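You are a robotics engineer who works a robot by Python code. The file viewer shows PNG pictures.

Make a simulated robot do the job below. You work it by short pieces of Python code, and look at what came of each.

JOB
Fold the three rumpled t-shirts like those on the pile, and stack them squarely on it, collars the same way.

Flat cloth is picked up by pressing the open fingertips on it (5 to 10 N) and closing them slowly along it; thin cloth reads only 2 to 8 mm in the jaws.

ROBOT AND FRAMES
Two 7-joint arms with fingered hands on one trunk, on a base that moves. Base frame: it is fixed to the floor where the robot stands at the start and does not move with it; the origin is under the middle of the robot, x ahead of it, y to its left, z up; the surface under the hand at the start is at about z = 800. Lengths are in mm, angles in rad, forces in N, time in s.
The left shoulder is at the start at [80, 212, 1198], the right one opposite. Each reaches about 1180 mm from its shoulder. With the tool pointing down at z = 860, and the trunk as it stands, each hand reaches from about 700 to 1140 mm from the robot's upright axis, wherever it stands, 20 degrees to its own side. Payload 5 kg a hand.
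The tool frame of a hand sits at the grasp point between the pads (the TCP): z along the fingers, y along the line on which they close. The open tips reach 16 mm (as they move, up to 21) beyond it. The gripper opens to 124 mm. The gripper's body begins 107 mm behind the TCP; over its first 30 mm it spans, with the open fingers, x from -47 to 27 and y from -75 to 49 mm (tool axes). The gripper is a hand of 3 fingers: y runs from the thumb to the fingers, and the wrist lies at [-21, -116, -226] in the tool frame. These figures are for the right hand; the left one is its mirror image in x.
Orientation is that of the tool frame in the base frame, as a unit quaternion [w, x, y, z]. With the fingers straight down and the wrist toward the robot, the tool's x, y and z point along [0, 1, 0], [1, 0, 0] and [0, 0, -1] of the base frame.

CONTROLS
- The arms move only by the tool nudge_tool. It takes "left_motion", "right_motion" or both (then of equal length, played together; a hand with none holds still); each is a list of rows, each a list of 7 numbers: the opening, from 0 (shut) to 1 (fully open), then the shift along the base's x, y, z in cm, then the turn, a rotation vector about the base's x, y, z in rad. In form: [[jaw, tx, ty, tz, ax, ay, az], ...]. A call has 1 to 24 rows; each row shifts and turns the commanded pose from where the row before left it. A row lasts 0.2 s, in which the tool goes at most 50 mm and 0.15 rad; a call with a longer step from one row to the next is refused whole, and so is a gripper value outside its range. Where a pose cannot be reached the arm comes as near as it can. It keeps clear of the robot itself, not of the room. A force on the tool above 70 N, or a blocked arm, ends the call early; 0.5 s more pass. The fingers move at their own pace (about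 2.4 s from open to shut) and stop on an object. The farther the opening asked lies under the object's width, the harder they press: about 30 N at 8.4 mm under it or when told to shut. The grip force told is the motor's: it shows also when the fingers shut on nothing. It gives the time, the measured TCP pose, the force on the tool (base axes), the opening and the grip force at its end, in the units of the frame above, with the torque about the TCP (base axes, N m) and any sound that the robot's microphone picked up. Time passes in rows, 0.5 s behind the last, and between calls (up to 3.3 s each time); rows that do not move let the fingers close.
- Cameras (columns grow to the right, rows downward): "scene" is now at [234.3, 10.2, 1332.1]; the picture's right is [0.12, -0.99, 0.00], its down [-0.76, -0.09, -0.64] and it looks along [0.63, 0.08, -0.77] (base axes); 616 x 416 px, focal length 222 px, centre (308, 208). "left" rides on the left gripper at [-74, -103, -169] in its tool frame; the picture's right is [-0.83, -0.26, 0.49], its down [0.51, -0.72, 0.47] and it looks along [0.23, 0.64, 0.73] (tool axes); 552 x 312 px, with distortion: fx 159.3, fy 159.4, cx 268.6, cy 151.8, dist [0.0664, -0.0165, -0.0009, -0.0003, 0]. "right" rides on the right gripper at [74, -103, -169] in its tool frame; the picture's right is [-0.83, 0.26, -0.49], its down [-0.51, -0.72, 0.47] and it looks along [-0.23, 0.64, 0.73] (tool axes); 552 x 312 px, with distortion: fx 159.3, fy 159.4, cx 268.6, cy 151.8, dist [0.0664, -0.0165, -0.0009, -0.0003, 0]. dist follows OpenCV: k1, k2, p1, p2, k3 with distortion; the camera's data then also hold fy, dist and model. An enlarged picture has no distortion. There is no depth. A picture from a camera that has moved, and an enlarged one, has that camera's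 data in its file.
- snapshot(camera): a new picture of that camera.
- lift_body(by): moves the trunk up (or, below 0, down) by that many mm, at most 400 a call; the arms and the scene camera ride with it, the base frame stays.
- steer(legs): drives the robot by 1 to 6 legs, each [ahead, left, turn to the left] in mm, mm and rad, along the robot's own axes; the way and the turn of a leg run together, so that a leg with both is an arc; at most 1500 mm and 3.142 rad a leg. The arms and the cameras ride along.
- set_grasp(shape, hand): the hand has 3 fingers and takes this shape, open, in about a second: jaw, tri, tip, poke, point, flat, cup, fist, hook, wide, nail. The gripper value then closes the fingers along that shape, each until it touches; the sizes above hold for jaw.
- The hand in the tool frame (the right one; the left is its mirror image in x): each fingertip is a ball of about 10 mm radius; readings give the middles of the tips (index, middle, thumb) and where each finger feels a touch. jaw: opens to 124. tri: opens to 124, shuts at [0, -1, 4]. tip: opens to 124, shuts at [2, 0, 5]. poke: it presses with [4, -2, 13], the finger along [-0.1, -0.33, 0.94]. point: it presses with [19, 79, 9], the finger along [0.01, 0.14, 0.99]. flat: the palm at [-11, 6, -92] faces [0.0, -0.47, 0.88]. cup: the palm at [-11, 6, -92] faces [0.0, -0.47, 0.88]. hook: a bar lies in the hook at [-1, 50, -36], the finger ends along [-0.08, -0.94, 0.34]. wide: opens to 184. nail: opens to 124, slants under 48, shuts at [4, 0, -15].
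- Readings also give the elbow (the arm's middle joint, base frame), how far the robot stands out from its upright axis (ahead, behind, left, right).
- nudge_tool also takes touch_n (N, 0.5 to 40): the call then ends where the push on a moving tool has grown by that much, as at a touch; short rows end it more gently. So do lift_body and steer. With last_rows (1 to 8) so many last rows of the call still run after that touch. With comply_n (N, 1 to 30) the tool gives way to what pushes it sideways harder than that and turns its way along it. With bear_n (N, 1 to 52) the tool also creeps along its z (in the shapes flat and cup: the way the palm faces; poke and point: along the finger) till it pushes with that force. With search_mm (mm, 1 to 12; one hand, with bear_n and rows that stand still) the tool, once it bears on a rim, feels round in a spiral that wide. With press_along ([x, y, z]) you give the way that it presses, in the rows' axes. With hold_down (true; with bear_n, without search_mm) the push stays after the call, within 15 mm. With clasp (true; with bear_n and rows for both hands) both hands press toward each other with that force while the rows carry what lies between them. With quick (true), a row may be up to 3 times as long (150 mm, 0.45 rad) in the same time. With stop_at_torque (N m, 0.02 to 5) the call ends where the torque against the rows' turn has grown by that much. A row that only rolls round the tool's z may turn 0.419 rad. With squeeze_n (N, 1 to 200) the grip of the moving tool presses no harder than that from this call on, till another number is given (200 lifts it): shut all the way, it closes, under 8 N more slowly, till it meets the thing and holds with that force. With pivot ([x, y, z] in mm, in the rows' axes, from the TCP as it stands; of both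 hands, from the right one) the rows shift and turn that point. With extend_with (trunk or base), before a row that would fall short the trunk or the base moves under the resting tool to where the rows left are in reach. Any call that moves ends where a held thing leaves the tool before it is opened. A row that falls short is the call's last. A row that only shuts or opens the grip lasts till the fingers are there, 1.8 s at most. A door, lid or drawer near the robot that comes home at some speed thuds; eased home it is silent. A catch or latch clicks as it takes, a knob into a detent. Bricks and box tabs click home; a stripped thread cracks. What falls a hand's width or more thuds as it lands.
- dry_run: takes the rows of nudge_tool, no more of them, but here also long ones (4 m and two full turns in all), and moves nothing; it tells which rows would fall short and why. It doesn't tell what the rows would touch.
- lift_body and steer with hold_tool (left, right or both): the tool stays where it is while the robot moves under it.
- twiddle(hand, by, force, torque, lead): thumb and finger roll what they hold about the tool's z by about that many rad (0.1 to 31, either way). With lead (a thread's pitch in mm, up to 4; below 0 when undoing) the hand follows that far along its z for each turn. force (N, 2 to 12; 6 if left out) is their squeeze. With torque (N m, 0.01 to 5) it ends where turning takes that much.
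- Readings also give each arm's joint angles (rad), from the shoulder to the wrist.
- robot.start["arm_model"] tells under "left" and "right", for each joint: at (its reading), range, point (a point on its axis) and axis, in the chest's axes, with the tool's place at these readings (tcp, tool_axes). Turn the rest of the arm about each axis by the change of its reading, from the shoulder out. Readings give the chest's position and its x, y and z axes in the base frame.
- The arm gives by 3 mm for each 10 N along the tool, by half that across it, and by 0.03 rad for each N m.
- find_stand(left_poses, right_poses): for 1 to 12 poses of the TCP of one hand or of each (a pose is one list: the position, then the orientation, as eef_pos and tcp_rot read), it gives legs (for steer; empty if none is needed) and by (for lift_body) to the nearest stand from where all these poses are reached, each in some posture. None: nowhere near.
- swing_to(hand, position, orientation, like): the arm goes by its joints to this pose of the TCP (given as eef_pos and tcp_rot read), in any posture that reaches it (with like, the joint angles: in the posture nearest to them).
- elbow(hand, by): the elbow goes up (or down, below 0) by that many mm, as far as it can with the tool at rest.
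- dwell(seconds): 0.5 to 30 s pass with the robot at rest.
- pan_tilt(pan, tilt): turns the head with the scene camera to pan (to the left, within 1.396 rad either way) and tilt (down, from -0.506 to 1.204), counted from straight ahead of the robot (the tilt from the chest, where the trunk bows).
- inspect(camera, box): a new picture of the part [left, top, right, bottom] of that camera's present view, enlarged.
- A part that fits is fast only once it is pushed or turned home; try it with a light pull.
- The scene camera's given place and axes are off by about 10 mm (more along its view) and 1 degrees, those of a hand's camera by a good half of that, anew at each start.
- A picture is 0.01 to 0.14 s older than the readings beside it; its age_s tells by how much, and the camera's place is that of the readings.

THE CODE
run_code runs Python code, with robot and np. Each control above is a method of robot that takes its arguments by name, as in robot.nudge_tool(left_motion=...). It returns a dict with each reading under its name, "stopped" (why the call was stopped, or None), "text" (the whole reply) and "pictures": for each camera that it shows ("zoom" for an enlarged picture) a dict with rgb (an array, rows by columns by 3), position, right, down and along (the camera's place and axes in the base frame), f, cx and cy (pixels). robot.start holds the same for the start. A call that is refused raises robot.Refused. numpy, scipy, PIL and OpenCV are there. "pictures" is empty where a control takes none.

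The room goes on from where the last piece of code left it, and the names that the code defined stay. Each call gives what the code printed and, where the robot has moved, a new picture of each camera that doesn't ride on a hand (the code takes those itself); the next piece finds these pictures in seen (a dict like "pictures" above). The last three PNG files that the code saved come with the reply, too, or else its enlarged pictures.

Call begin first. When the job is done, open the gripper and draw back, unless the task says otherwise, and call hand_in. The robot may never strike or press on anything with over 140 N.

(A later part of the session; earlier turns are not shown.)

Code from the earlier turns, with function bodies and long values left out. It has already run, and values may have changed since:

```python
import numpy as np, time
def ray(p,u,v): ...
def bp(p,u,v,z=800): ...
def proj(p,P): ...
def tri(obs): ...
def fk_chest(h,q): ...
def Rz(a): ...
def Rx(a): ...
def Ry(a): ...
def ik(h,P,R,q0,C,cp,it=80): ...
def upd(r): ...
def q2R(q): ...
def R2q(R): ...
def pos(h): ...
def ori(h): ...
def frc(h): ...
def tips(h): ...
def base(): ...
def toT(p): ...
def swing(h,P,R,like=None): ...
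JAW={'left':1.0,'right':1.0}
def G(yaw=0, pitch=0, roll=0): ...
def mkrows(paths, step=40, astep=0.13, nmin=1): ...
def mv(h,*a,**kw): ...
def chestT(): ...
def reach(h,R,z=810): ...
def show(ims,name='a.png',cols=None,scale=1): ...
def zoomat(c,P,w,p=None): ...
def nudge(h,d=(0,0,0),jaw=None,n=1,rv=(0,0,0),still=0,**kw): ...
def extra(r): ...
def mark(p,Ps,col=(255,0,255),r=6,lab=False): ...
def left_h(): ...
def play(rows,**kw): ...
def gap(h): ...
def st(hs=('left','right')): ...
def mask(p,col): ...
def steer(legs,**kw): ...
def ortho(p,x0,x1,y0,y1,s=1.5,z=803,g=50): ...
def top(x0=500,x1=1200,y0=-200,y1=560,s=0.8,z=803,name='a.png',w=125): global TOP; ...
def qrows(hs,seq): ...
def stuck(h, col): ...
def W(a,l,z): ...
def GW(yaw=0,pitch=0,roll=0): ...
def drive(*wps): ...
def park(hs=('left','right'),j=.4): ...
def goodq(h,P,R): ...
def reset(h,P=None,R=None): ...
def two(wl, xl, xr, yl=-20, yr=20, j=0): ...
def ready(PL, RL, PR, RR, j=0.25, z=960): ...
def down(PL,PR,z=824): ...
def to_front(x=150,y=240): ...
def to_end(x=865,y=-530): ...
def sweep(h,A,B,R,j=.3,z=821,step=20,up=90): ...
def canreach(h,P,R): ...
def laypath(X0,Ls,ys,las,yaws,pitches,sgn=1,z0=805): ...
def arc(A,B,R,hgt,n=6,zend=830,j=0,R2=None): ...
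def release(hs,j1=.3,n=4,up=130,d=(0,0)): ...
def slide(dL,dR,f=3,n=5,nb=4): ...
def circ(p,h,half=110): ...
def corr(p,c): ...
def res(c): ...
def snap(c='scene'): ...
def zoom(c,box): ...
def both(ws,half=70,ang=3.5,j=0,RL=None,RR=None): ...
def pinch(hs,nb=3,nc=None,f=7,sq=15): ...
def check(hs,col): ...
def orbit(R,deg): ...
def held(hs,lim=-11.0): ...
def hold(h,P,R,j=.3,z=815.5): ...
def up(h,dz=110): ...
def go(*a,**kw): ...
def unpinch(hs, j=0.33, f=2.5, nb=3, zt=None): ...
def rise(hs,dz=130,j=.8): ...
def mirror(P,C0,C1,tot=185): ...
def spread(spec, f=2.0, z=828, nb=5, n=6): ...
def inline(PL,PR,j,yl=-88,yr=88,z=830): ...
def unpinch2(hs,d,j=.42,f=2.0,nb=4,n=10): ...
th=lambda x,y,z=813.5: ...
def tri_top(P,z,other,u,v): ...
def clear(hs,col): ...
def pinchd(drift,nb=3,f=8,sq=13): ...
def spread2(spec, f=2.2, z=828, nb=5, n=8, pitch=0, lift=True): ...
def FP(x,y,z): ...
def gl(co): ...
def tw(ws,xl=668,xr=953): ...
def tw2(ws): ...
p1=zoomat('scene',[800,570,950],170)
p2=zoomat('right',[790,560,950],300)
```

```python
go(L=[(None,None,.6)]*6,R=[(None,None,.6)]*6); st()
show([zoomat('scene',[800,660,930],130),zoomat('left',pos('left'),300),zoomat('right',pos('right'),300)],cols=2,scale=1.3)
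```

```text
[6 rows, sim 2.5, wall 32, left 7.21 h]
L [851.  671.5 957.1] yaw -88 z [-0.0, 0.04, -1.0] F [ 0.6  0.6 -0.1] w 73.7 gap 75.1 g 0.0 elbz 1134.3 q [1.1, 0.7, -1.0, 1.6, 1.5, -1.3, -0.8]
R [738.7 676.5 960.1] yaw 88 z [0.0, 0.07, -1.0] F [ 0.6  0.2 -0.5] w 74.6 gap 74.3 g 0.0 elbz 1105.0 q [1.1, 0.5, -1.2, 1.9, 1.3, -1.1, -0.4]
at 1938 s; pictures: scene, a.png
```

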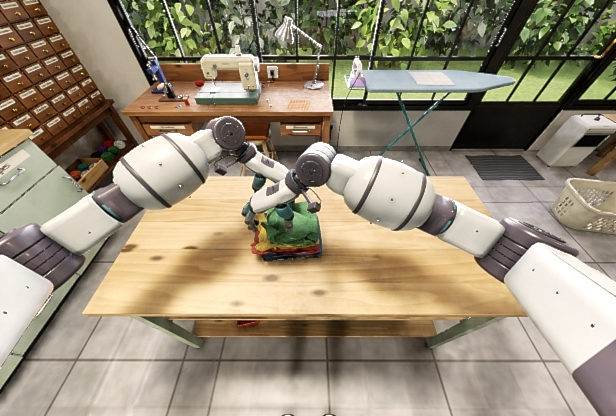

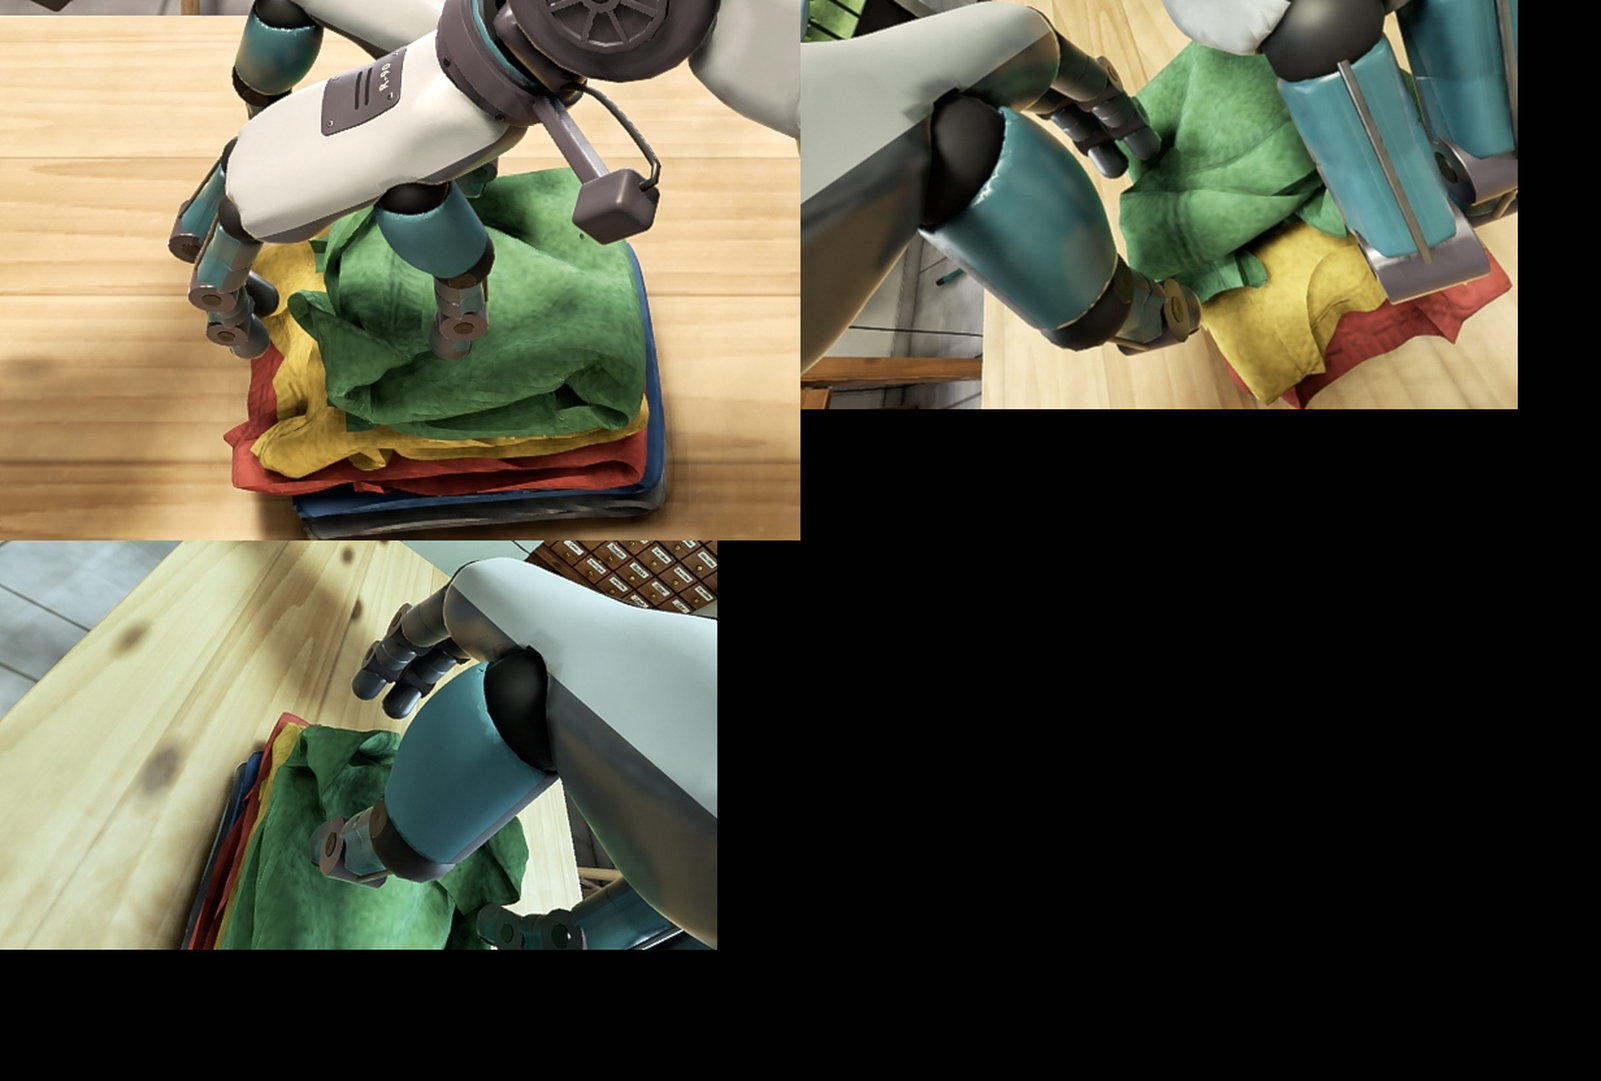

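```python
go(step=35,L=[(pos('left')+[0,0,100],None,.7)],R=[(pos('right')+[0,0,100],None,.7)]); print(check(['left','right'],'green'))
go(step=48,L=[([800,900,1100],G(-40),.8)],R=[([760,470,1070],G(80),.9)])
top(660,960,480,800,0.4,935)
ps=zoomat('scene',[800,660,935],70); pr=zoomat('right',[800,660,935],150)
show([ps,pr],'b.png',cols=1,scale=1.5)
```

```text
[3 rows, sim 1.2, wall 4, left 7.20 h]
True
   [7 rows, sim 2.6, wall 5, left 7.20 h]
top: X=960-0.40*row, Y=800-0.40*col
at 1942 s; pictures: scene, a.png, b.png
```

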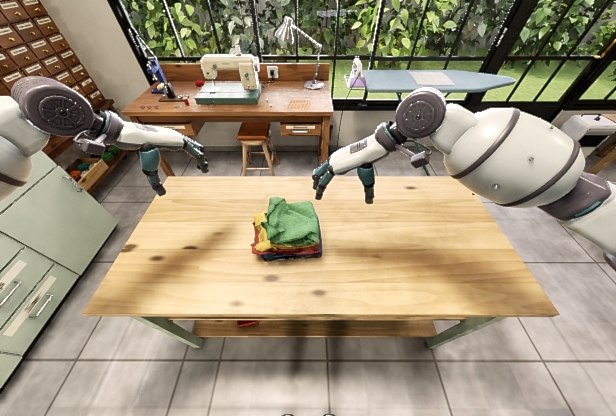

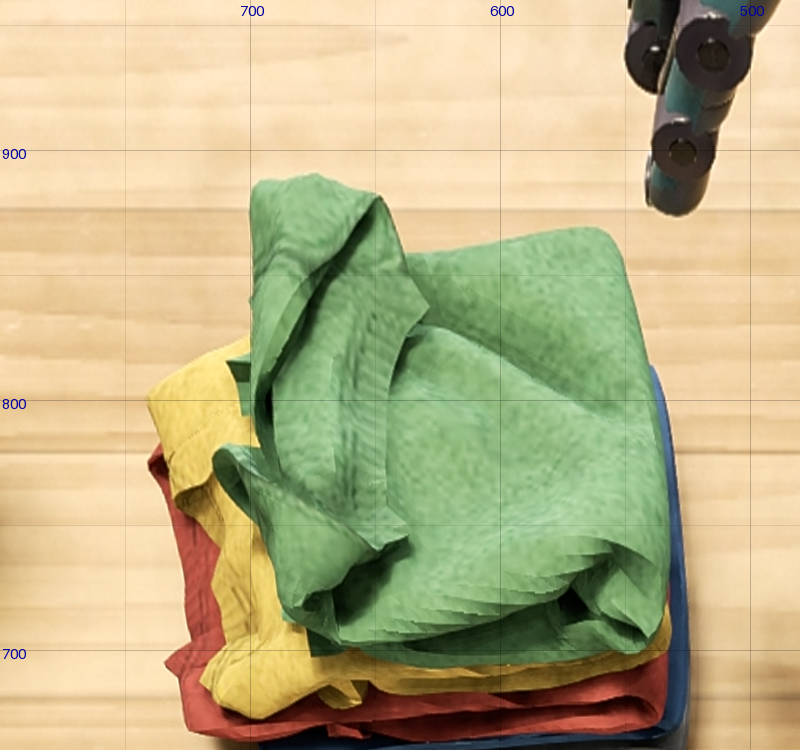

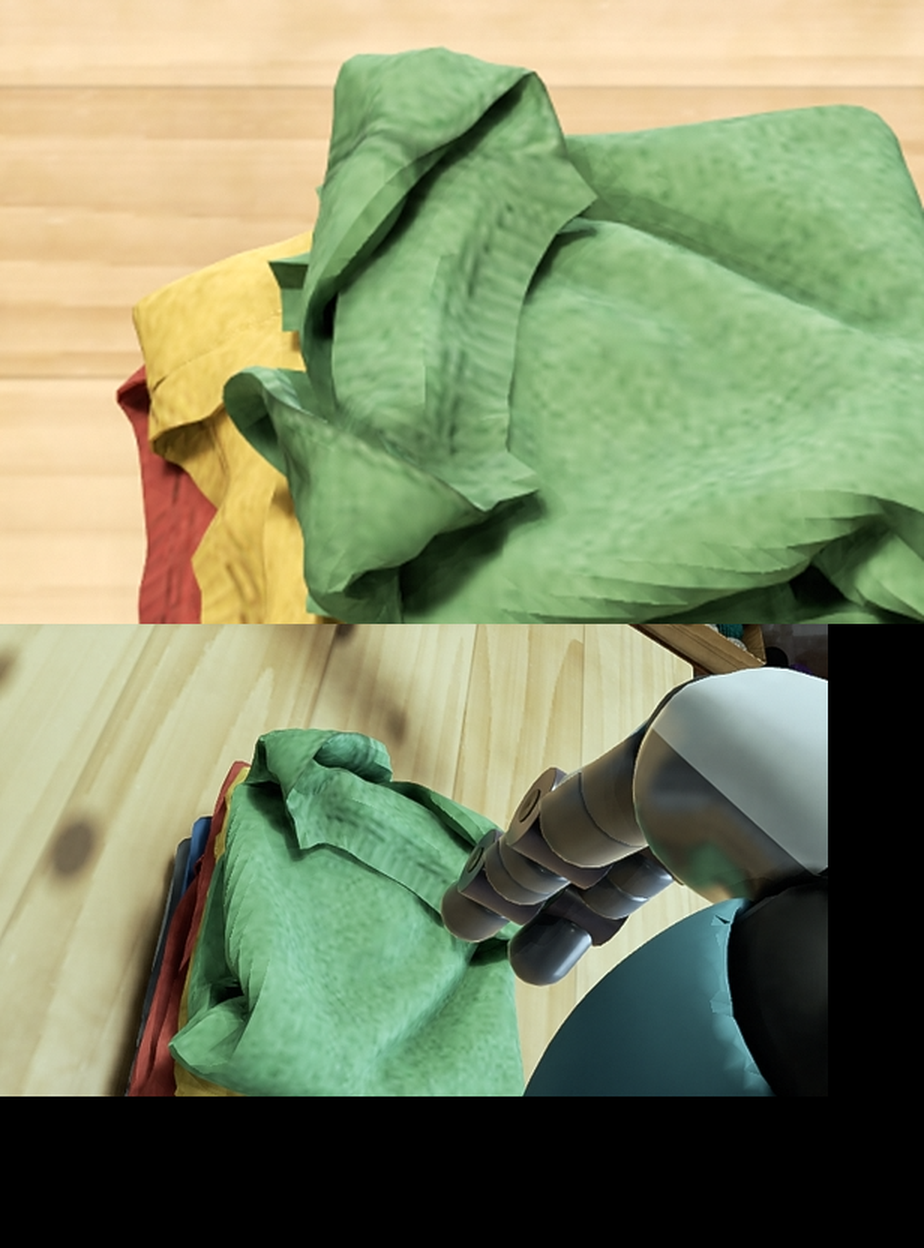

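```python
for n,a_,b_ in [('near tip',(537,490),(303,848)),('far tip',(595,197),(480,962)),('edge near',(507,450),(327,843)),('shoulder pt',(485,512),(285,800)),('near roll',(345,585),(252,778)),('fold buckle',(880,500),(250,1020))]:
    print(n,tri([(ps,a_[0]/1.5,a_[1]/1.5),(pr,b_[0]/1.5,(b_[1]-624)/1.5)]))
mv('right',([720,250,1100],G(40),.8),step=48)
mv('left',([790,830,1010],G(-88,10),.9),step=48)
pl=zoomat('left',[790,690,920],150); show([pl],scale=2)
```

```text
near tip (array([746.4, 637.2, 935. ]), [0.4, 0.4])
far tip (array([853. , 631. , 917.1]), [0.0, 0.0])
edge near (array([756.6, 644.8, 936.5]), [0.0, 0.0])
shoulder pt (array([730.1, 646.5, 949.1]), [0.1, 0.1])
near roll (array([721.4, 678.6, 924.1]), [5.0, 5.0])
fold buckle (array([747.7, 554.5, 924.8]), [2.6, 2.6])
   [6 rows, sim 2.2, wall 3, left 7.19 h]
   [7 rows, sim 2.0, wall 3, left 7.19 h]
at 1946 s; pictures: scene, a.png
```

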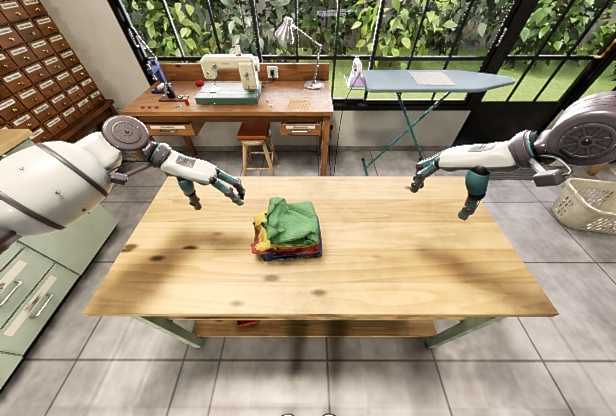

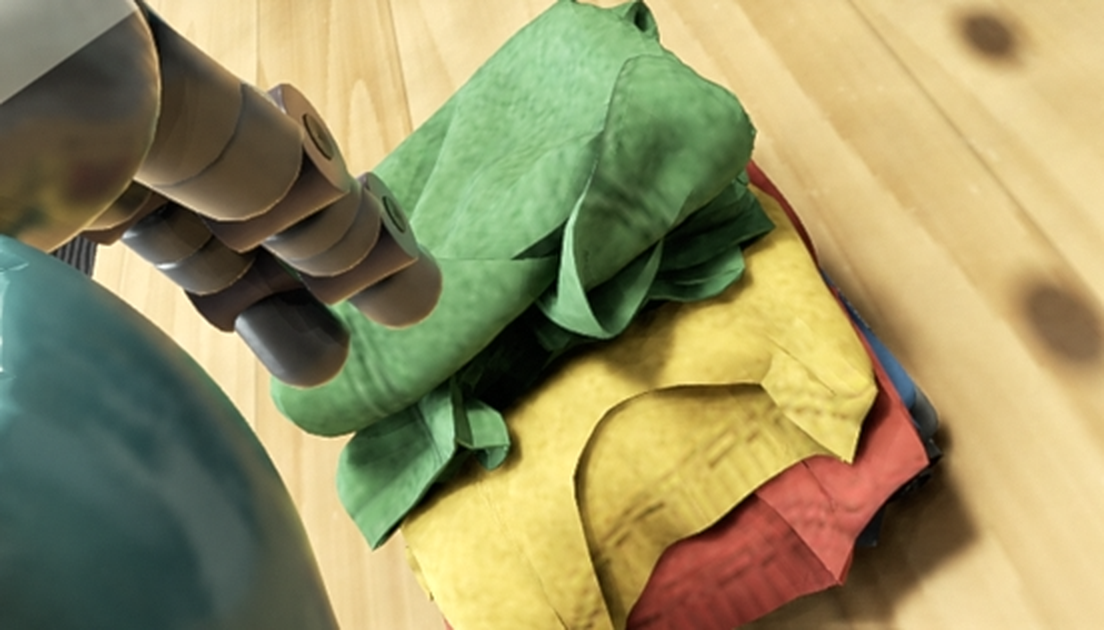

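```python
R_=G(-88,-2); j=.7
mv('left',([780,700,1030],R_,j),([780,676,985],R_,j),step=40)
t=np.array(tips('left')); off=t[:2].mean(0)-pos('left'); print(t,off)
mv('left',(FP(783,622,937),R_,j),step=15); st(['left'])
mv('left',(FP(783,650,937),R_,j),(FP(783,668,948),R_,j),step=12); st(['left']); print(np.array(tips('left')))
show([zoomat('scene',[800,660,935],100),zoomat('left',[790,660,935],220)],scale=1.2)
```

```text
[6 rows, sim 2.2, wall 5, left 7.18 h]
[[775.5 622.7 977. ]
 [799.4 622.8 977.4]
 [779.2 728.8 982. ]] [  6.1 -52.3  -7. ]
   [3 rows, sim 1.2, wall 9, left 7.18 h]
L [776.8 676.4 944.2] yaw -88 z [0.0, 0.04, -1.0] F [-0.6  0.7 -0.3] w 86.0 gap 85.9 g 0.0 elbz 1129.2 q [1.0, 0.8, -1.0, 1.9, 1.5, -1.2, -0.7]
   [5 rows, sim 1.5, wall 35, left 7.17 h]
L [775.7 720.4 956.1] yaw -88 z [0.0, 0.03, -1.0] F [-0.6  0.   0.4] w 86.1 gap 85.9 g 0.2 elbz 1143.7 q [1.0, 0.9, -0.9, 1.9, 1.5, -1.2, -0.8]
[[769.8 668.  948.9]
 [793.7 668.  949.3]
 [773.7 774.  953.9]]
at 1951 s; pictures: scene, a.png
```

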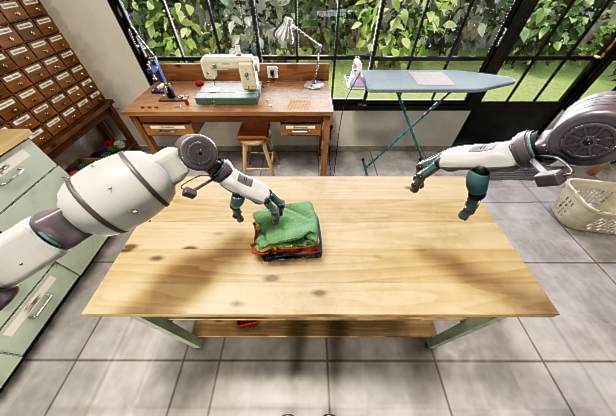

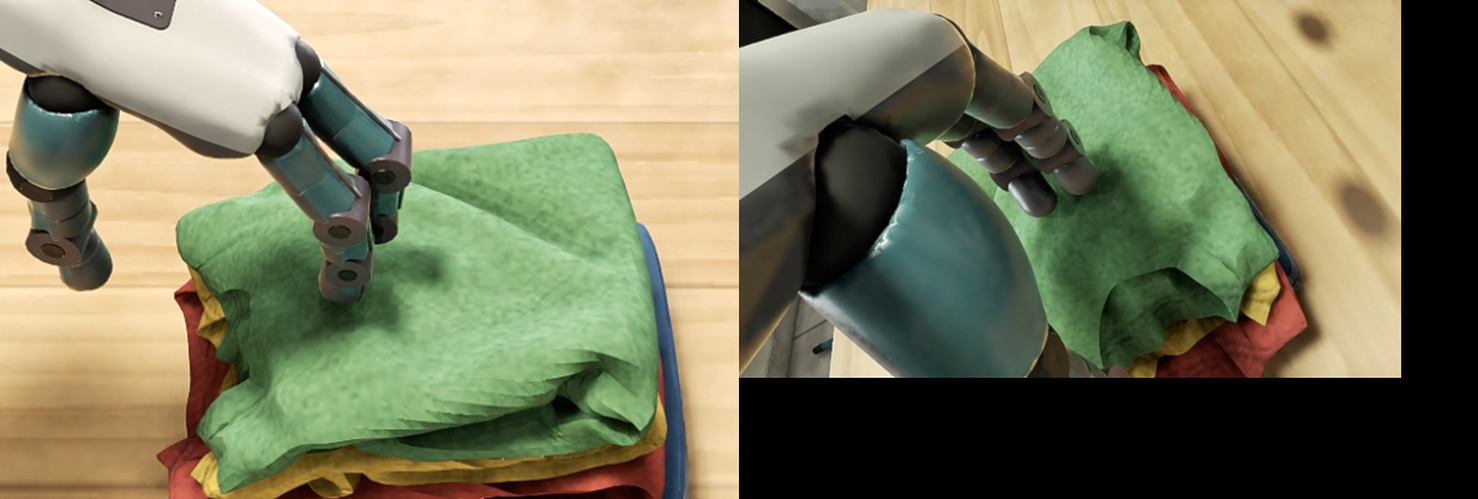

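```python
mv('left',(pos('left')+[0,-3,90],None,None),step=30)
mv('left',([800,900,1100],G(-40),.8),step=48)
top(660,960,480,800,0.4,922)
ps=zoomat('scene',[800,640,890],100)
go(L=([790,900,930],G(-80,18),.95),R=([780,360,930],G(80,18),.95),step=48); st()
pl=zoomat('left',[795,650,870],150); pr=zoomat('right',[800,620,870],150)
show([ps,pl,pr],'b.png',cols=2,scale=1.4)
```

```text
[4 rows, sim 2.5, wall 38, left 7.16 h]
   [7 rows, sim 2.4, wall 2, left 7.16 h]
top: X=960-0.40*row, Y=800-0.40*col
   [6 rows, sim 2.0, wall 2, left 7.15 h]
L [790.4 900.9 931.5] yaw -80 z [0.05, -0.3, -0.95] F [-0.4  0.2  0.3] w 116.7 gap 116.0 g 0.1 elbz 1166.4 q [0.7, 1.1, -0.7, 1.6, 2.1, -1.1, -1.3]
R [778.4 359.8 930. ] yaw 80 z [0.05, 0.31, -0.95] F [ 0.7 -0.1  0.7] w 115.5 gap 118.1 g 0.0 elbz 1156.9 q [0.9, 1.0, -0.9, 1.8, 2.0, -0.9, -1.1]
at 1958 s; pictures: scene, a.png, b.png
```

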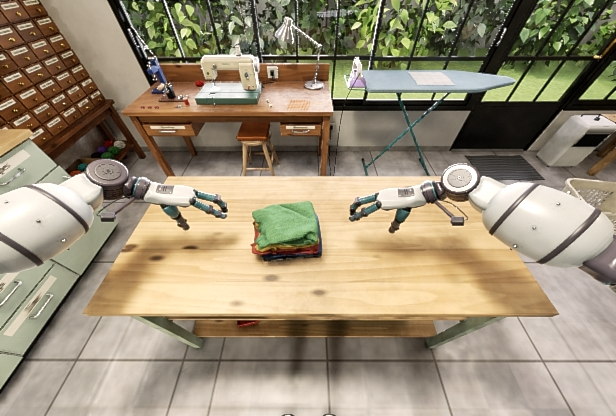

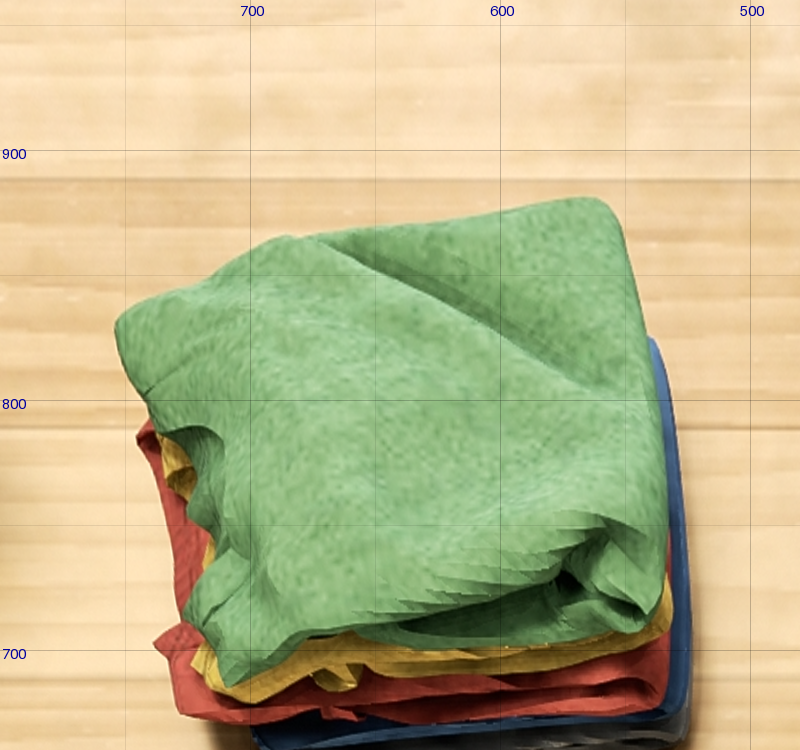

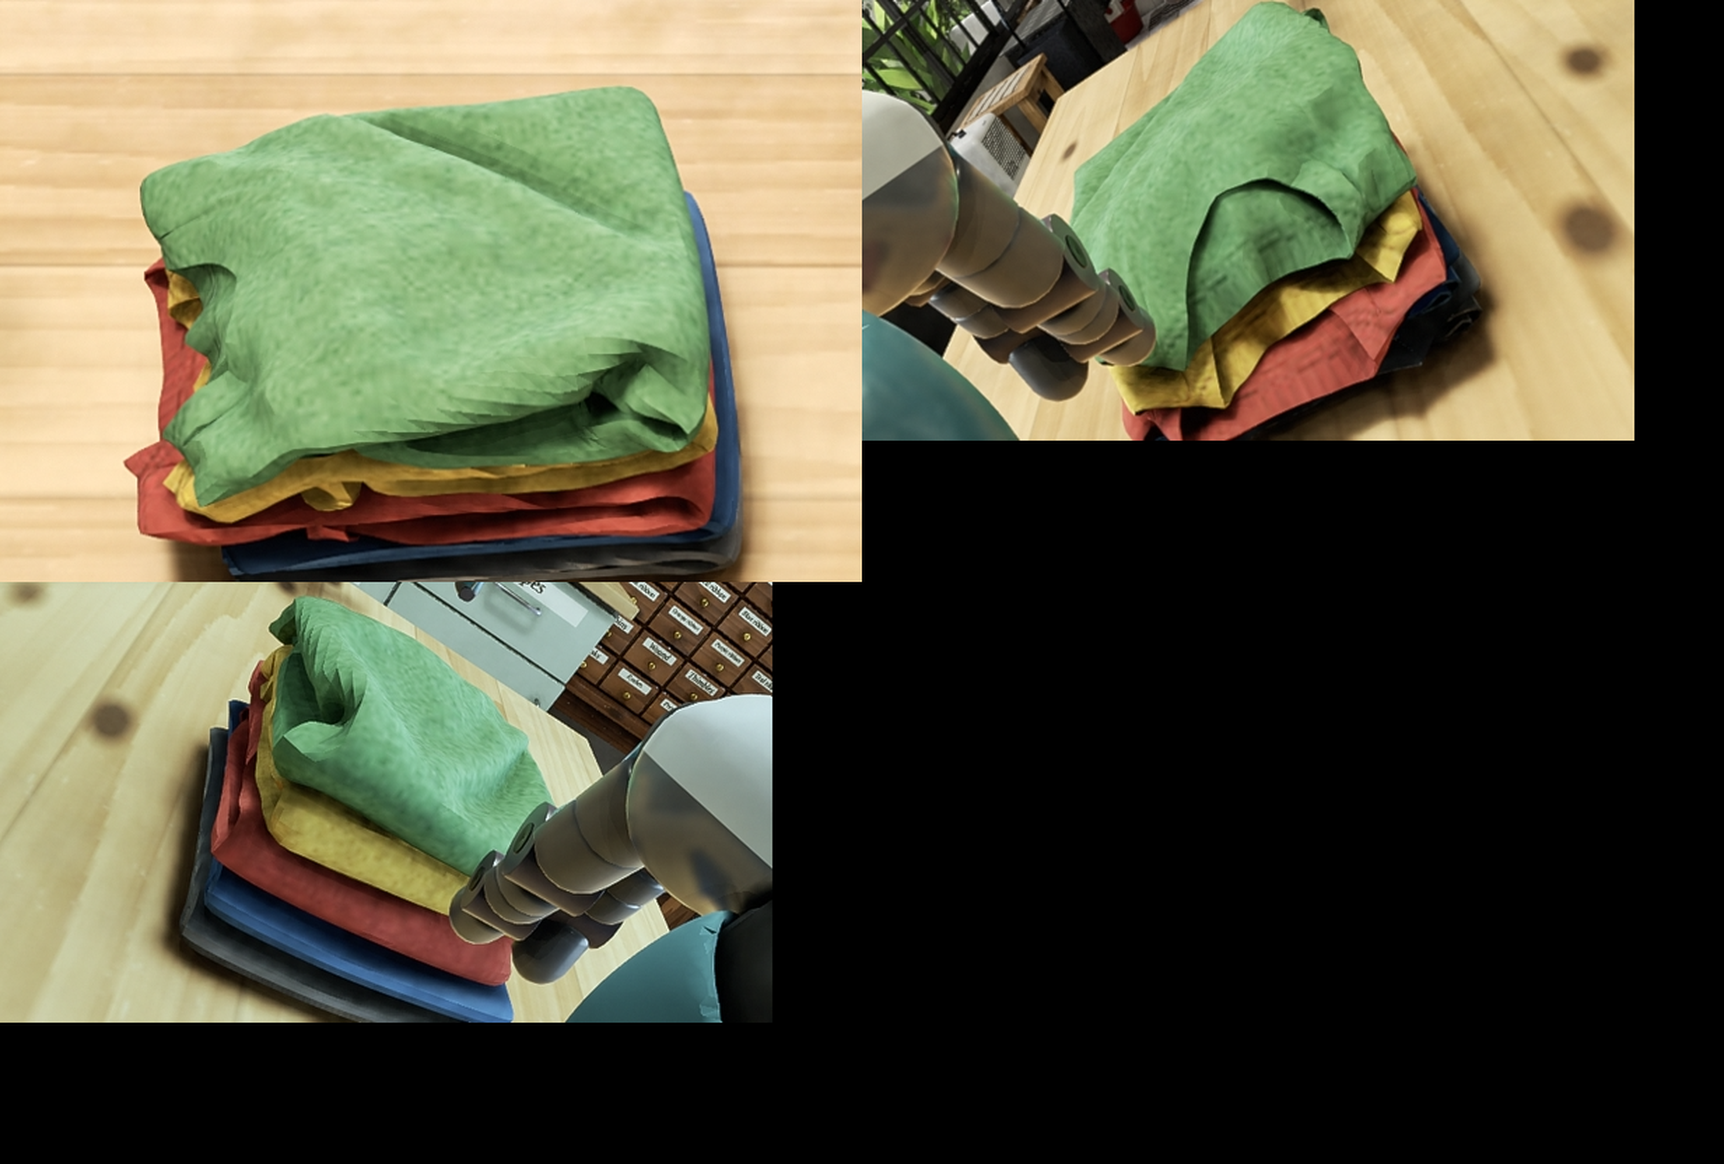

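```python
def camover(h,C,R):
    o=np.array([74 if h=='right' else -74,-103,-169.]); return np.array(C,float)-R@o
mv('left',([760,960,1100],G(-30),.8),step=48)
R_=G(10,-18); P=camover('right',[797,635,1290],R_); print(P,canreach('right',P,R_))
mv('right',([780,430,1100],G(50,0),.9),(P,R_,.9),step=48); st(['right'])
pt=zoomat('right',[797,635,890],130); print(pt['position'])
im=ortho([pt],660,940,490,790,0.35,880); im.save('a.png')
R_=G(0,-30); P=camover('right',[1010,630,1170],R_); print(P,canreach('right',P,R_))
```

```text
[8 rows, sim 2.1, wall 2, left 7.15 h]
[ 854.9  570.1 1097.4] (np.True_, [1.3, 0.4, -0.9, 1.8, 0.9, -1.9, 0.8], 1151)
   [11 rows, sim 3.4, wall 3, left 7.14 h]
R [ 856.8  572.7 1096.6] yaw 10 z [-0.3, -0.05, -0.95] F [ 0.3 -0.1  0. ] w 113.6 gap 110.4 g 0.1 elbz 1222.4 q [1.4, 0.5, -1.2, 1.8, 1.0, -1.7, 1.0]
[ 798.4  635.9 1289.9]
[1014.7  556.   972.1] (np.True_, [1.3, 0.2, -0.9, 1.0, 0.8, -1.6, 0.6], 1173)
at 1963 s; pictures: scene, a.png
```

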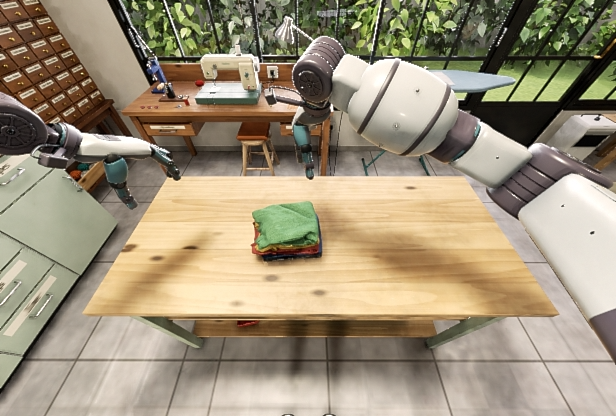

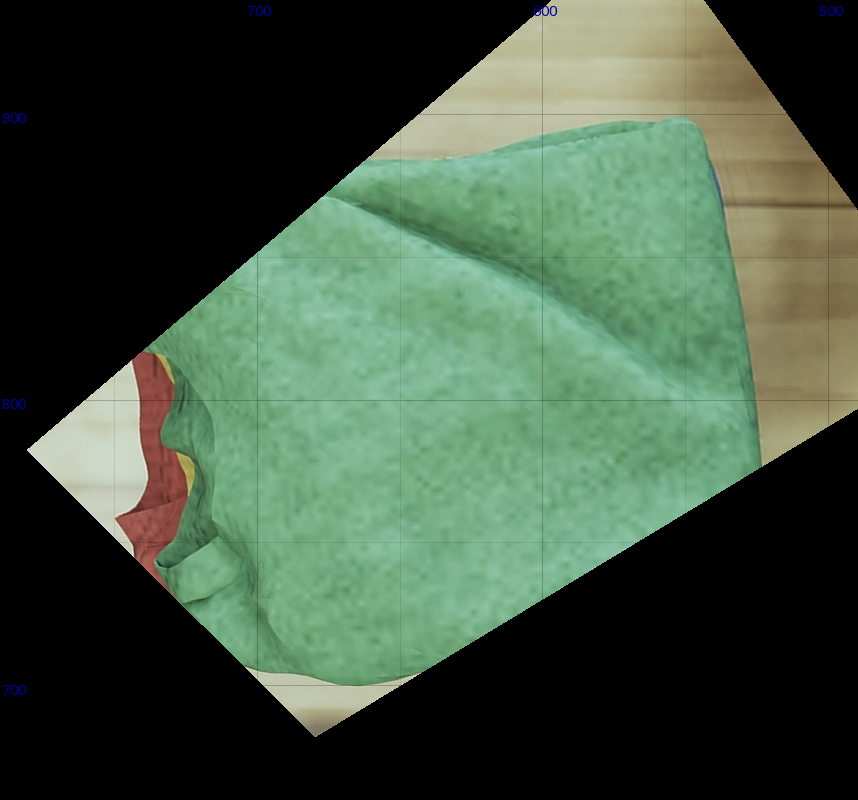

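```python
pt2=zoomat('right',[797,635,890],260)
i1=ortho([pt2],660,940,490,790,0.45,915)
R_=G(0,-30); P=camover('right',[1010,630,1170],R_)
mv('right',(P+[-40,0,90],R_,.9),(P,R_,.9),step=40); st(['right'])
pf=zoomat('right',[820,635,865],200)
R_=G(25,15); P=camover('right',[520,640,1060],R_); print(P,canreach('right',P,R_))
show([i1,pf],cols=1,scale=1.3)
```

```text
[7 rows, sim 2.5, wall 2, left 7.14 h]
R [1016.1  554.4  971.5] yaw 0 z [-0.51, -0.0, -0.86] F [ 0.8 -0.1  0.3] w 113.2 gap 110.4 g 0.1 elbz 1218.4 q [1.5, 0.2, -1.2, 1.0, 1.1, -1.5, 0.7]
[681.1 633.5 923.4] (np.True_, [0.7, 0.5, -1.1, 2.3, 0.0, -1.3, 0.9], 985)
at 1966 s; pictures: scene, a.png
```

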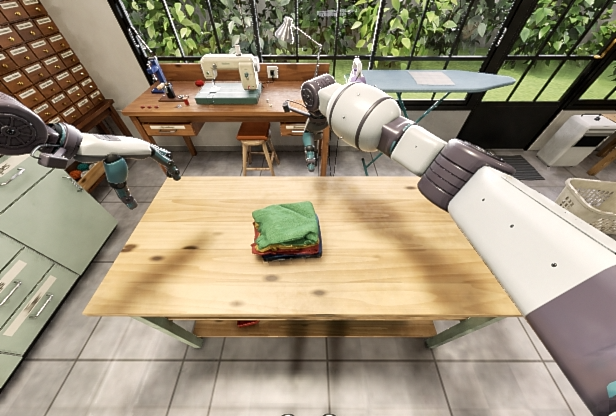

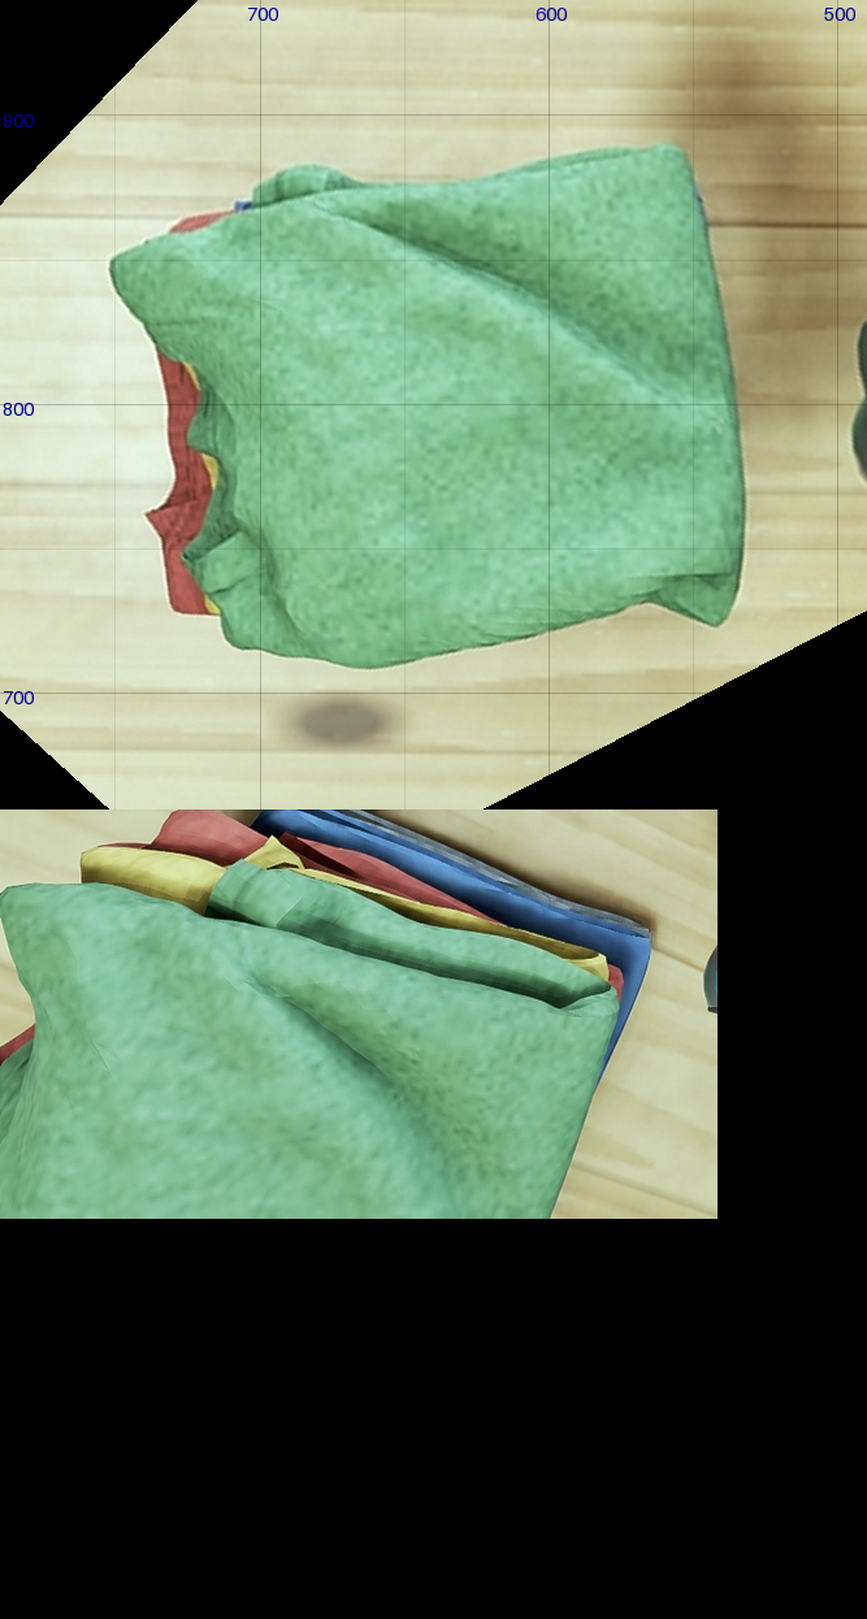

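```python
mv('right',([930,500,1120],G(5,0),1.0),step=45)
mv('right',([790,560,1080],G(5,28),1.0),step=45); st(['right'])
r=upd(robot.set_grasp(shape='flat',hand='right')); extra(r); JAW['right']=1.0
R_=G(5,28); palm=lambda:pos('right')+ori('right')@np.array([-11,6,-92.])
def PP(x,y,z): return np.array([x,y,z])-R_@np.array([-11,6,-92.])
print(palm(),np.array(tips('right')),canreach('right',PP(735,585,915),R_))
mv('right',(PP(735,585,1000),R_,1.0),step=40); print(palm(),np.array(tips('right'))); st(['right'])
mv('left',([790,900,950],G(-80,18),.95),step=48)
show([zoomat('scene',[780,610,930],200),zoomat('left',[790,620,930],200)],scale=1.3)
```

```text
[5 rows, sim 2.2, wall 2, left 7.13 h]
   [4 rows, sim 1.8, wall 2, left 7.13 h]
R [ 790.1  558.7 1080.1] yaw 4 z [0.47, 0.04, -0.88] F [-0.1 -0.5  0.4] w 117.9 gap 122.5 g 0.2 elbz 1158.3 q [1.2, 0.7, -1.4, 2.3, 0.0, -1.6, 1.4]
[ 753.6  544.2 1164.1] [[ 878.4  581.5 1155.6]
 [ 894.4  551.3 1159. ]
 [ 816.2  620.6 1159.4]] (np.True_, [0.5, 0.5, -1.1, 2.0, -0.5, -1.2, 1.2], 940)
   [5 rows, sim 1.6, wall 1, left 7.12 h]
[735.2 588.9 999.4] [[859.8 626.  992.8]
 [877.2 597.  998.5]
 [800.7 656.6 998.4]]
R [772.1 602.4 915.3] yaw 5 z [0.47, 0.03, -0.88] F [-0.9 -0.2  0.5] w 0.0 gap 26.8 g 0.1 elbz 1075.5 q [1.1, 0.6, -1.5, 2.1, -0.3, -1.5, 1.5]
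   [8 rows, sim 2.1, wall 3, left 7.12 h]
at 1974 s; pictures: scene, a.png
```

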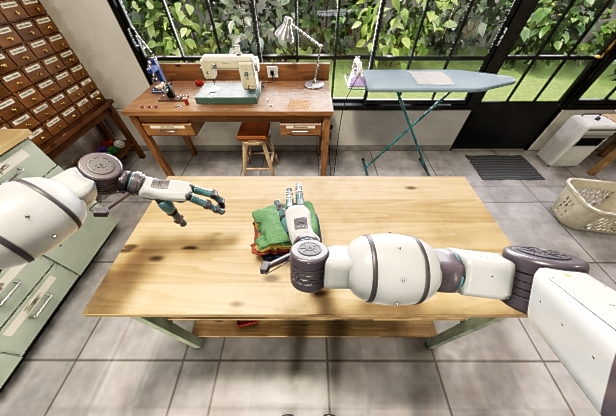

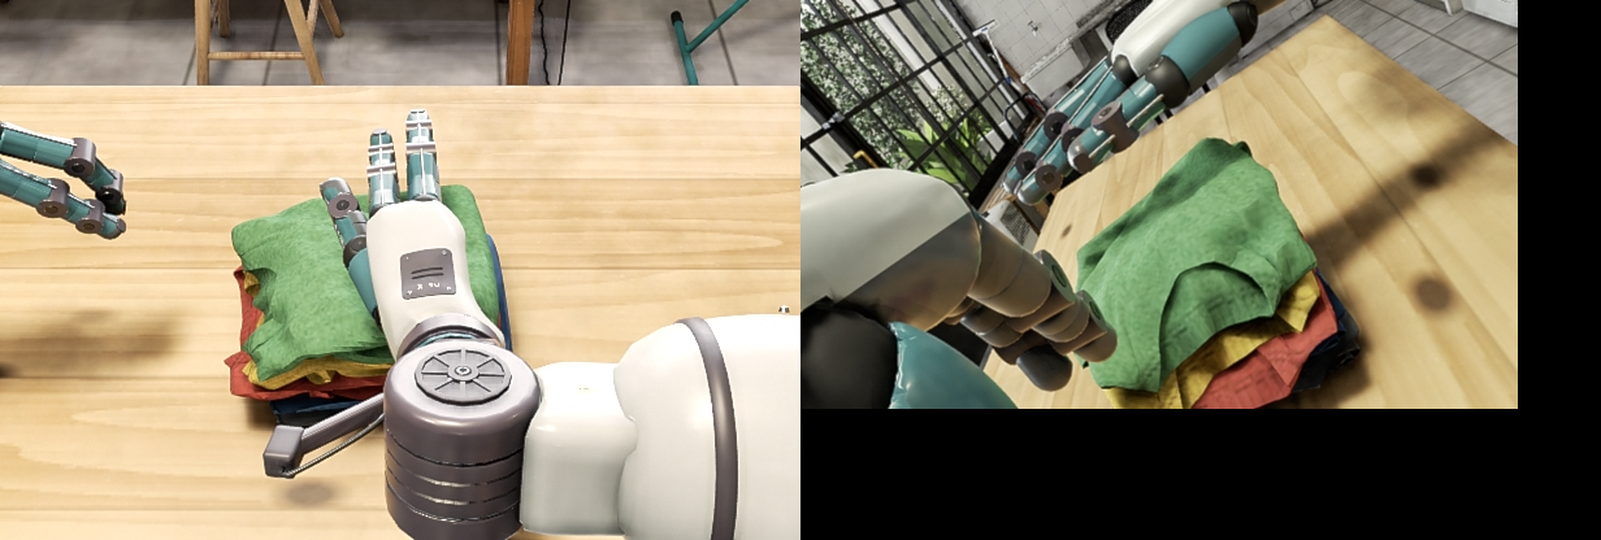

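```python
mv('right',(PP(722,578,965),R_,1.0),step=25)
r=mv('right',(PP(722,578,905),R_,1.0),step=6,touch_n=6); print(r['stopped'],palm()); st(['right'])
show([zoomat('scene',[780,610,910],170),zoomat('left',[790,630,900],170)],scale=1.3)
```

```text
[2 rows, sim 0.9, wall 1, left 7.12 h]
   [10 rows, sim 2.9, wall 65, left 7.10 h]
None [722.8 575.8 906.7]
R [759.6 590.8 822.8] yaw 5 z [0.47, 0.05, -0.88] F [ 0.4 -0.6  3.2] w 0.0 gap 26.7 g 0.1 elbz 1047.1 q [1.0, 0.6, -1.6, 2.0, -0.4, -1.4, 1.6]
at 1978 s; pictures: scene, a.png
```

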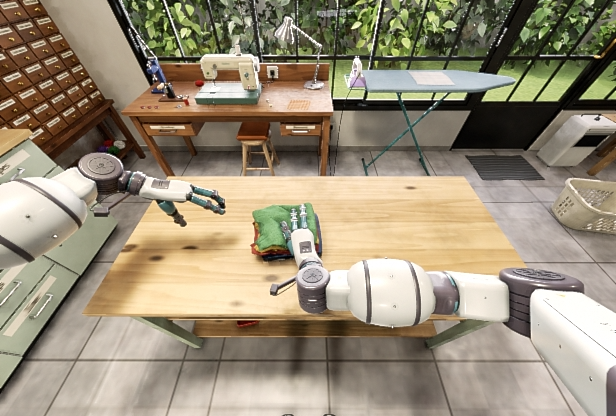

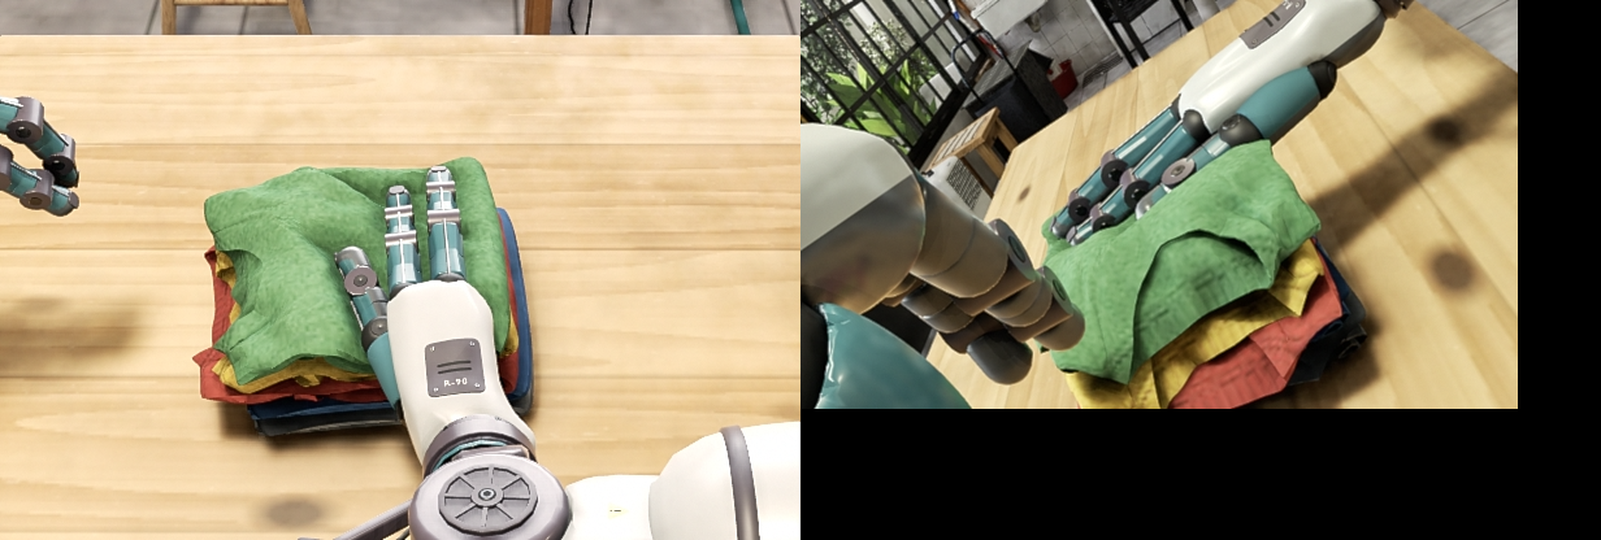

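```python
r=mv('right',(PP(722,578,899),R_,1.0),step=3,touch_n=5); print(r['stopped'],palm()); st(['right'])
mv('right',(PP(722,578,975),R_,1.0),step=20)
if palm()[2]<965: mv('right',(PP(722,578,975),R_,1.0),step=20)
print(palm())
show([zoomat('scene',[780,610,910],170),zoomat('left',[790,630,900],170)],'b.png',scale=1.3)
mv('right',(PP(760,578,1060),R_,1.0),(PP(760,330,1100),R_,1.0),step=48)
top(660,960,480,800,0.4,922)
```

```text
[3 rows, sim 0.9, wall 43, left 7.08 h]
None [722.  578.7 900.8]
R [758.8 593.2 816.8] yaw 5 z [0.47, 0.04, -0.88] F [ 0.8 -0.3  4.8] w 0.0 gap 29.6 g 0.0 elbz 1045.5 q [0.9, 0.6, -1.6, 2.0, -0.4, -1.4, 1.6]
   [4 rows, sim 1.3, wall 42, left 7.07 h]
[721.3 578.7 972.9]
   [8 rows, sim 2.1, wall 14, left 7.07 h]
top: X=960-0.40*row, Y=800-0.40*col
at 1982 s; pictures: scene, b.png, a.png
```

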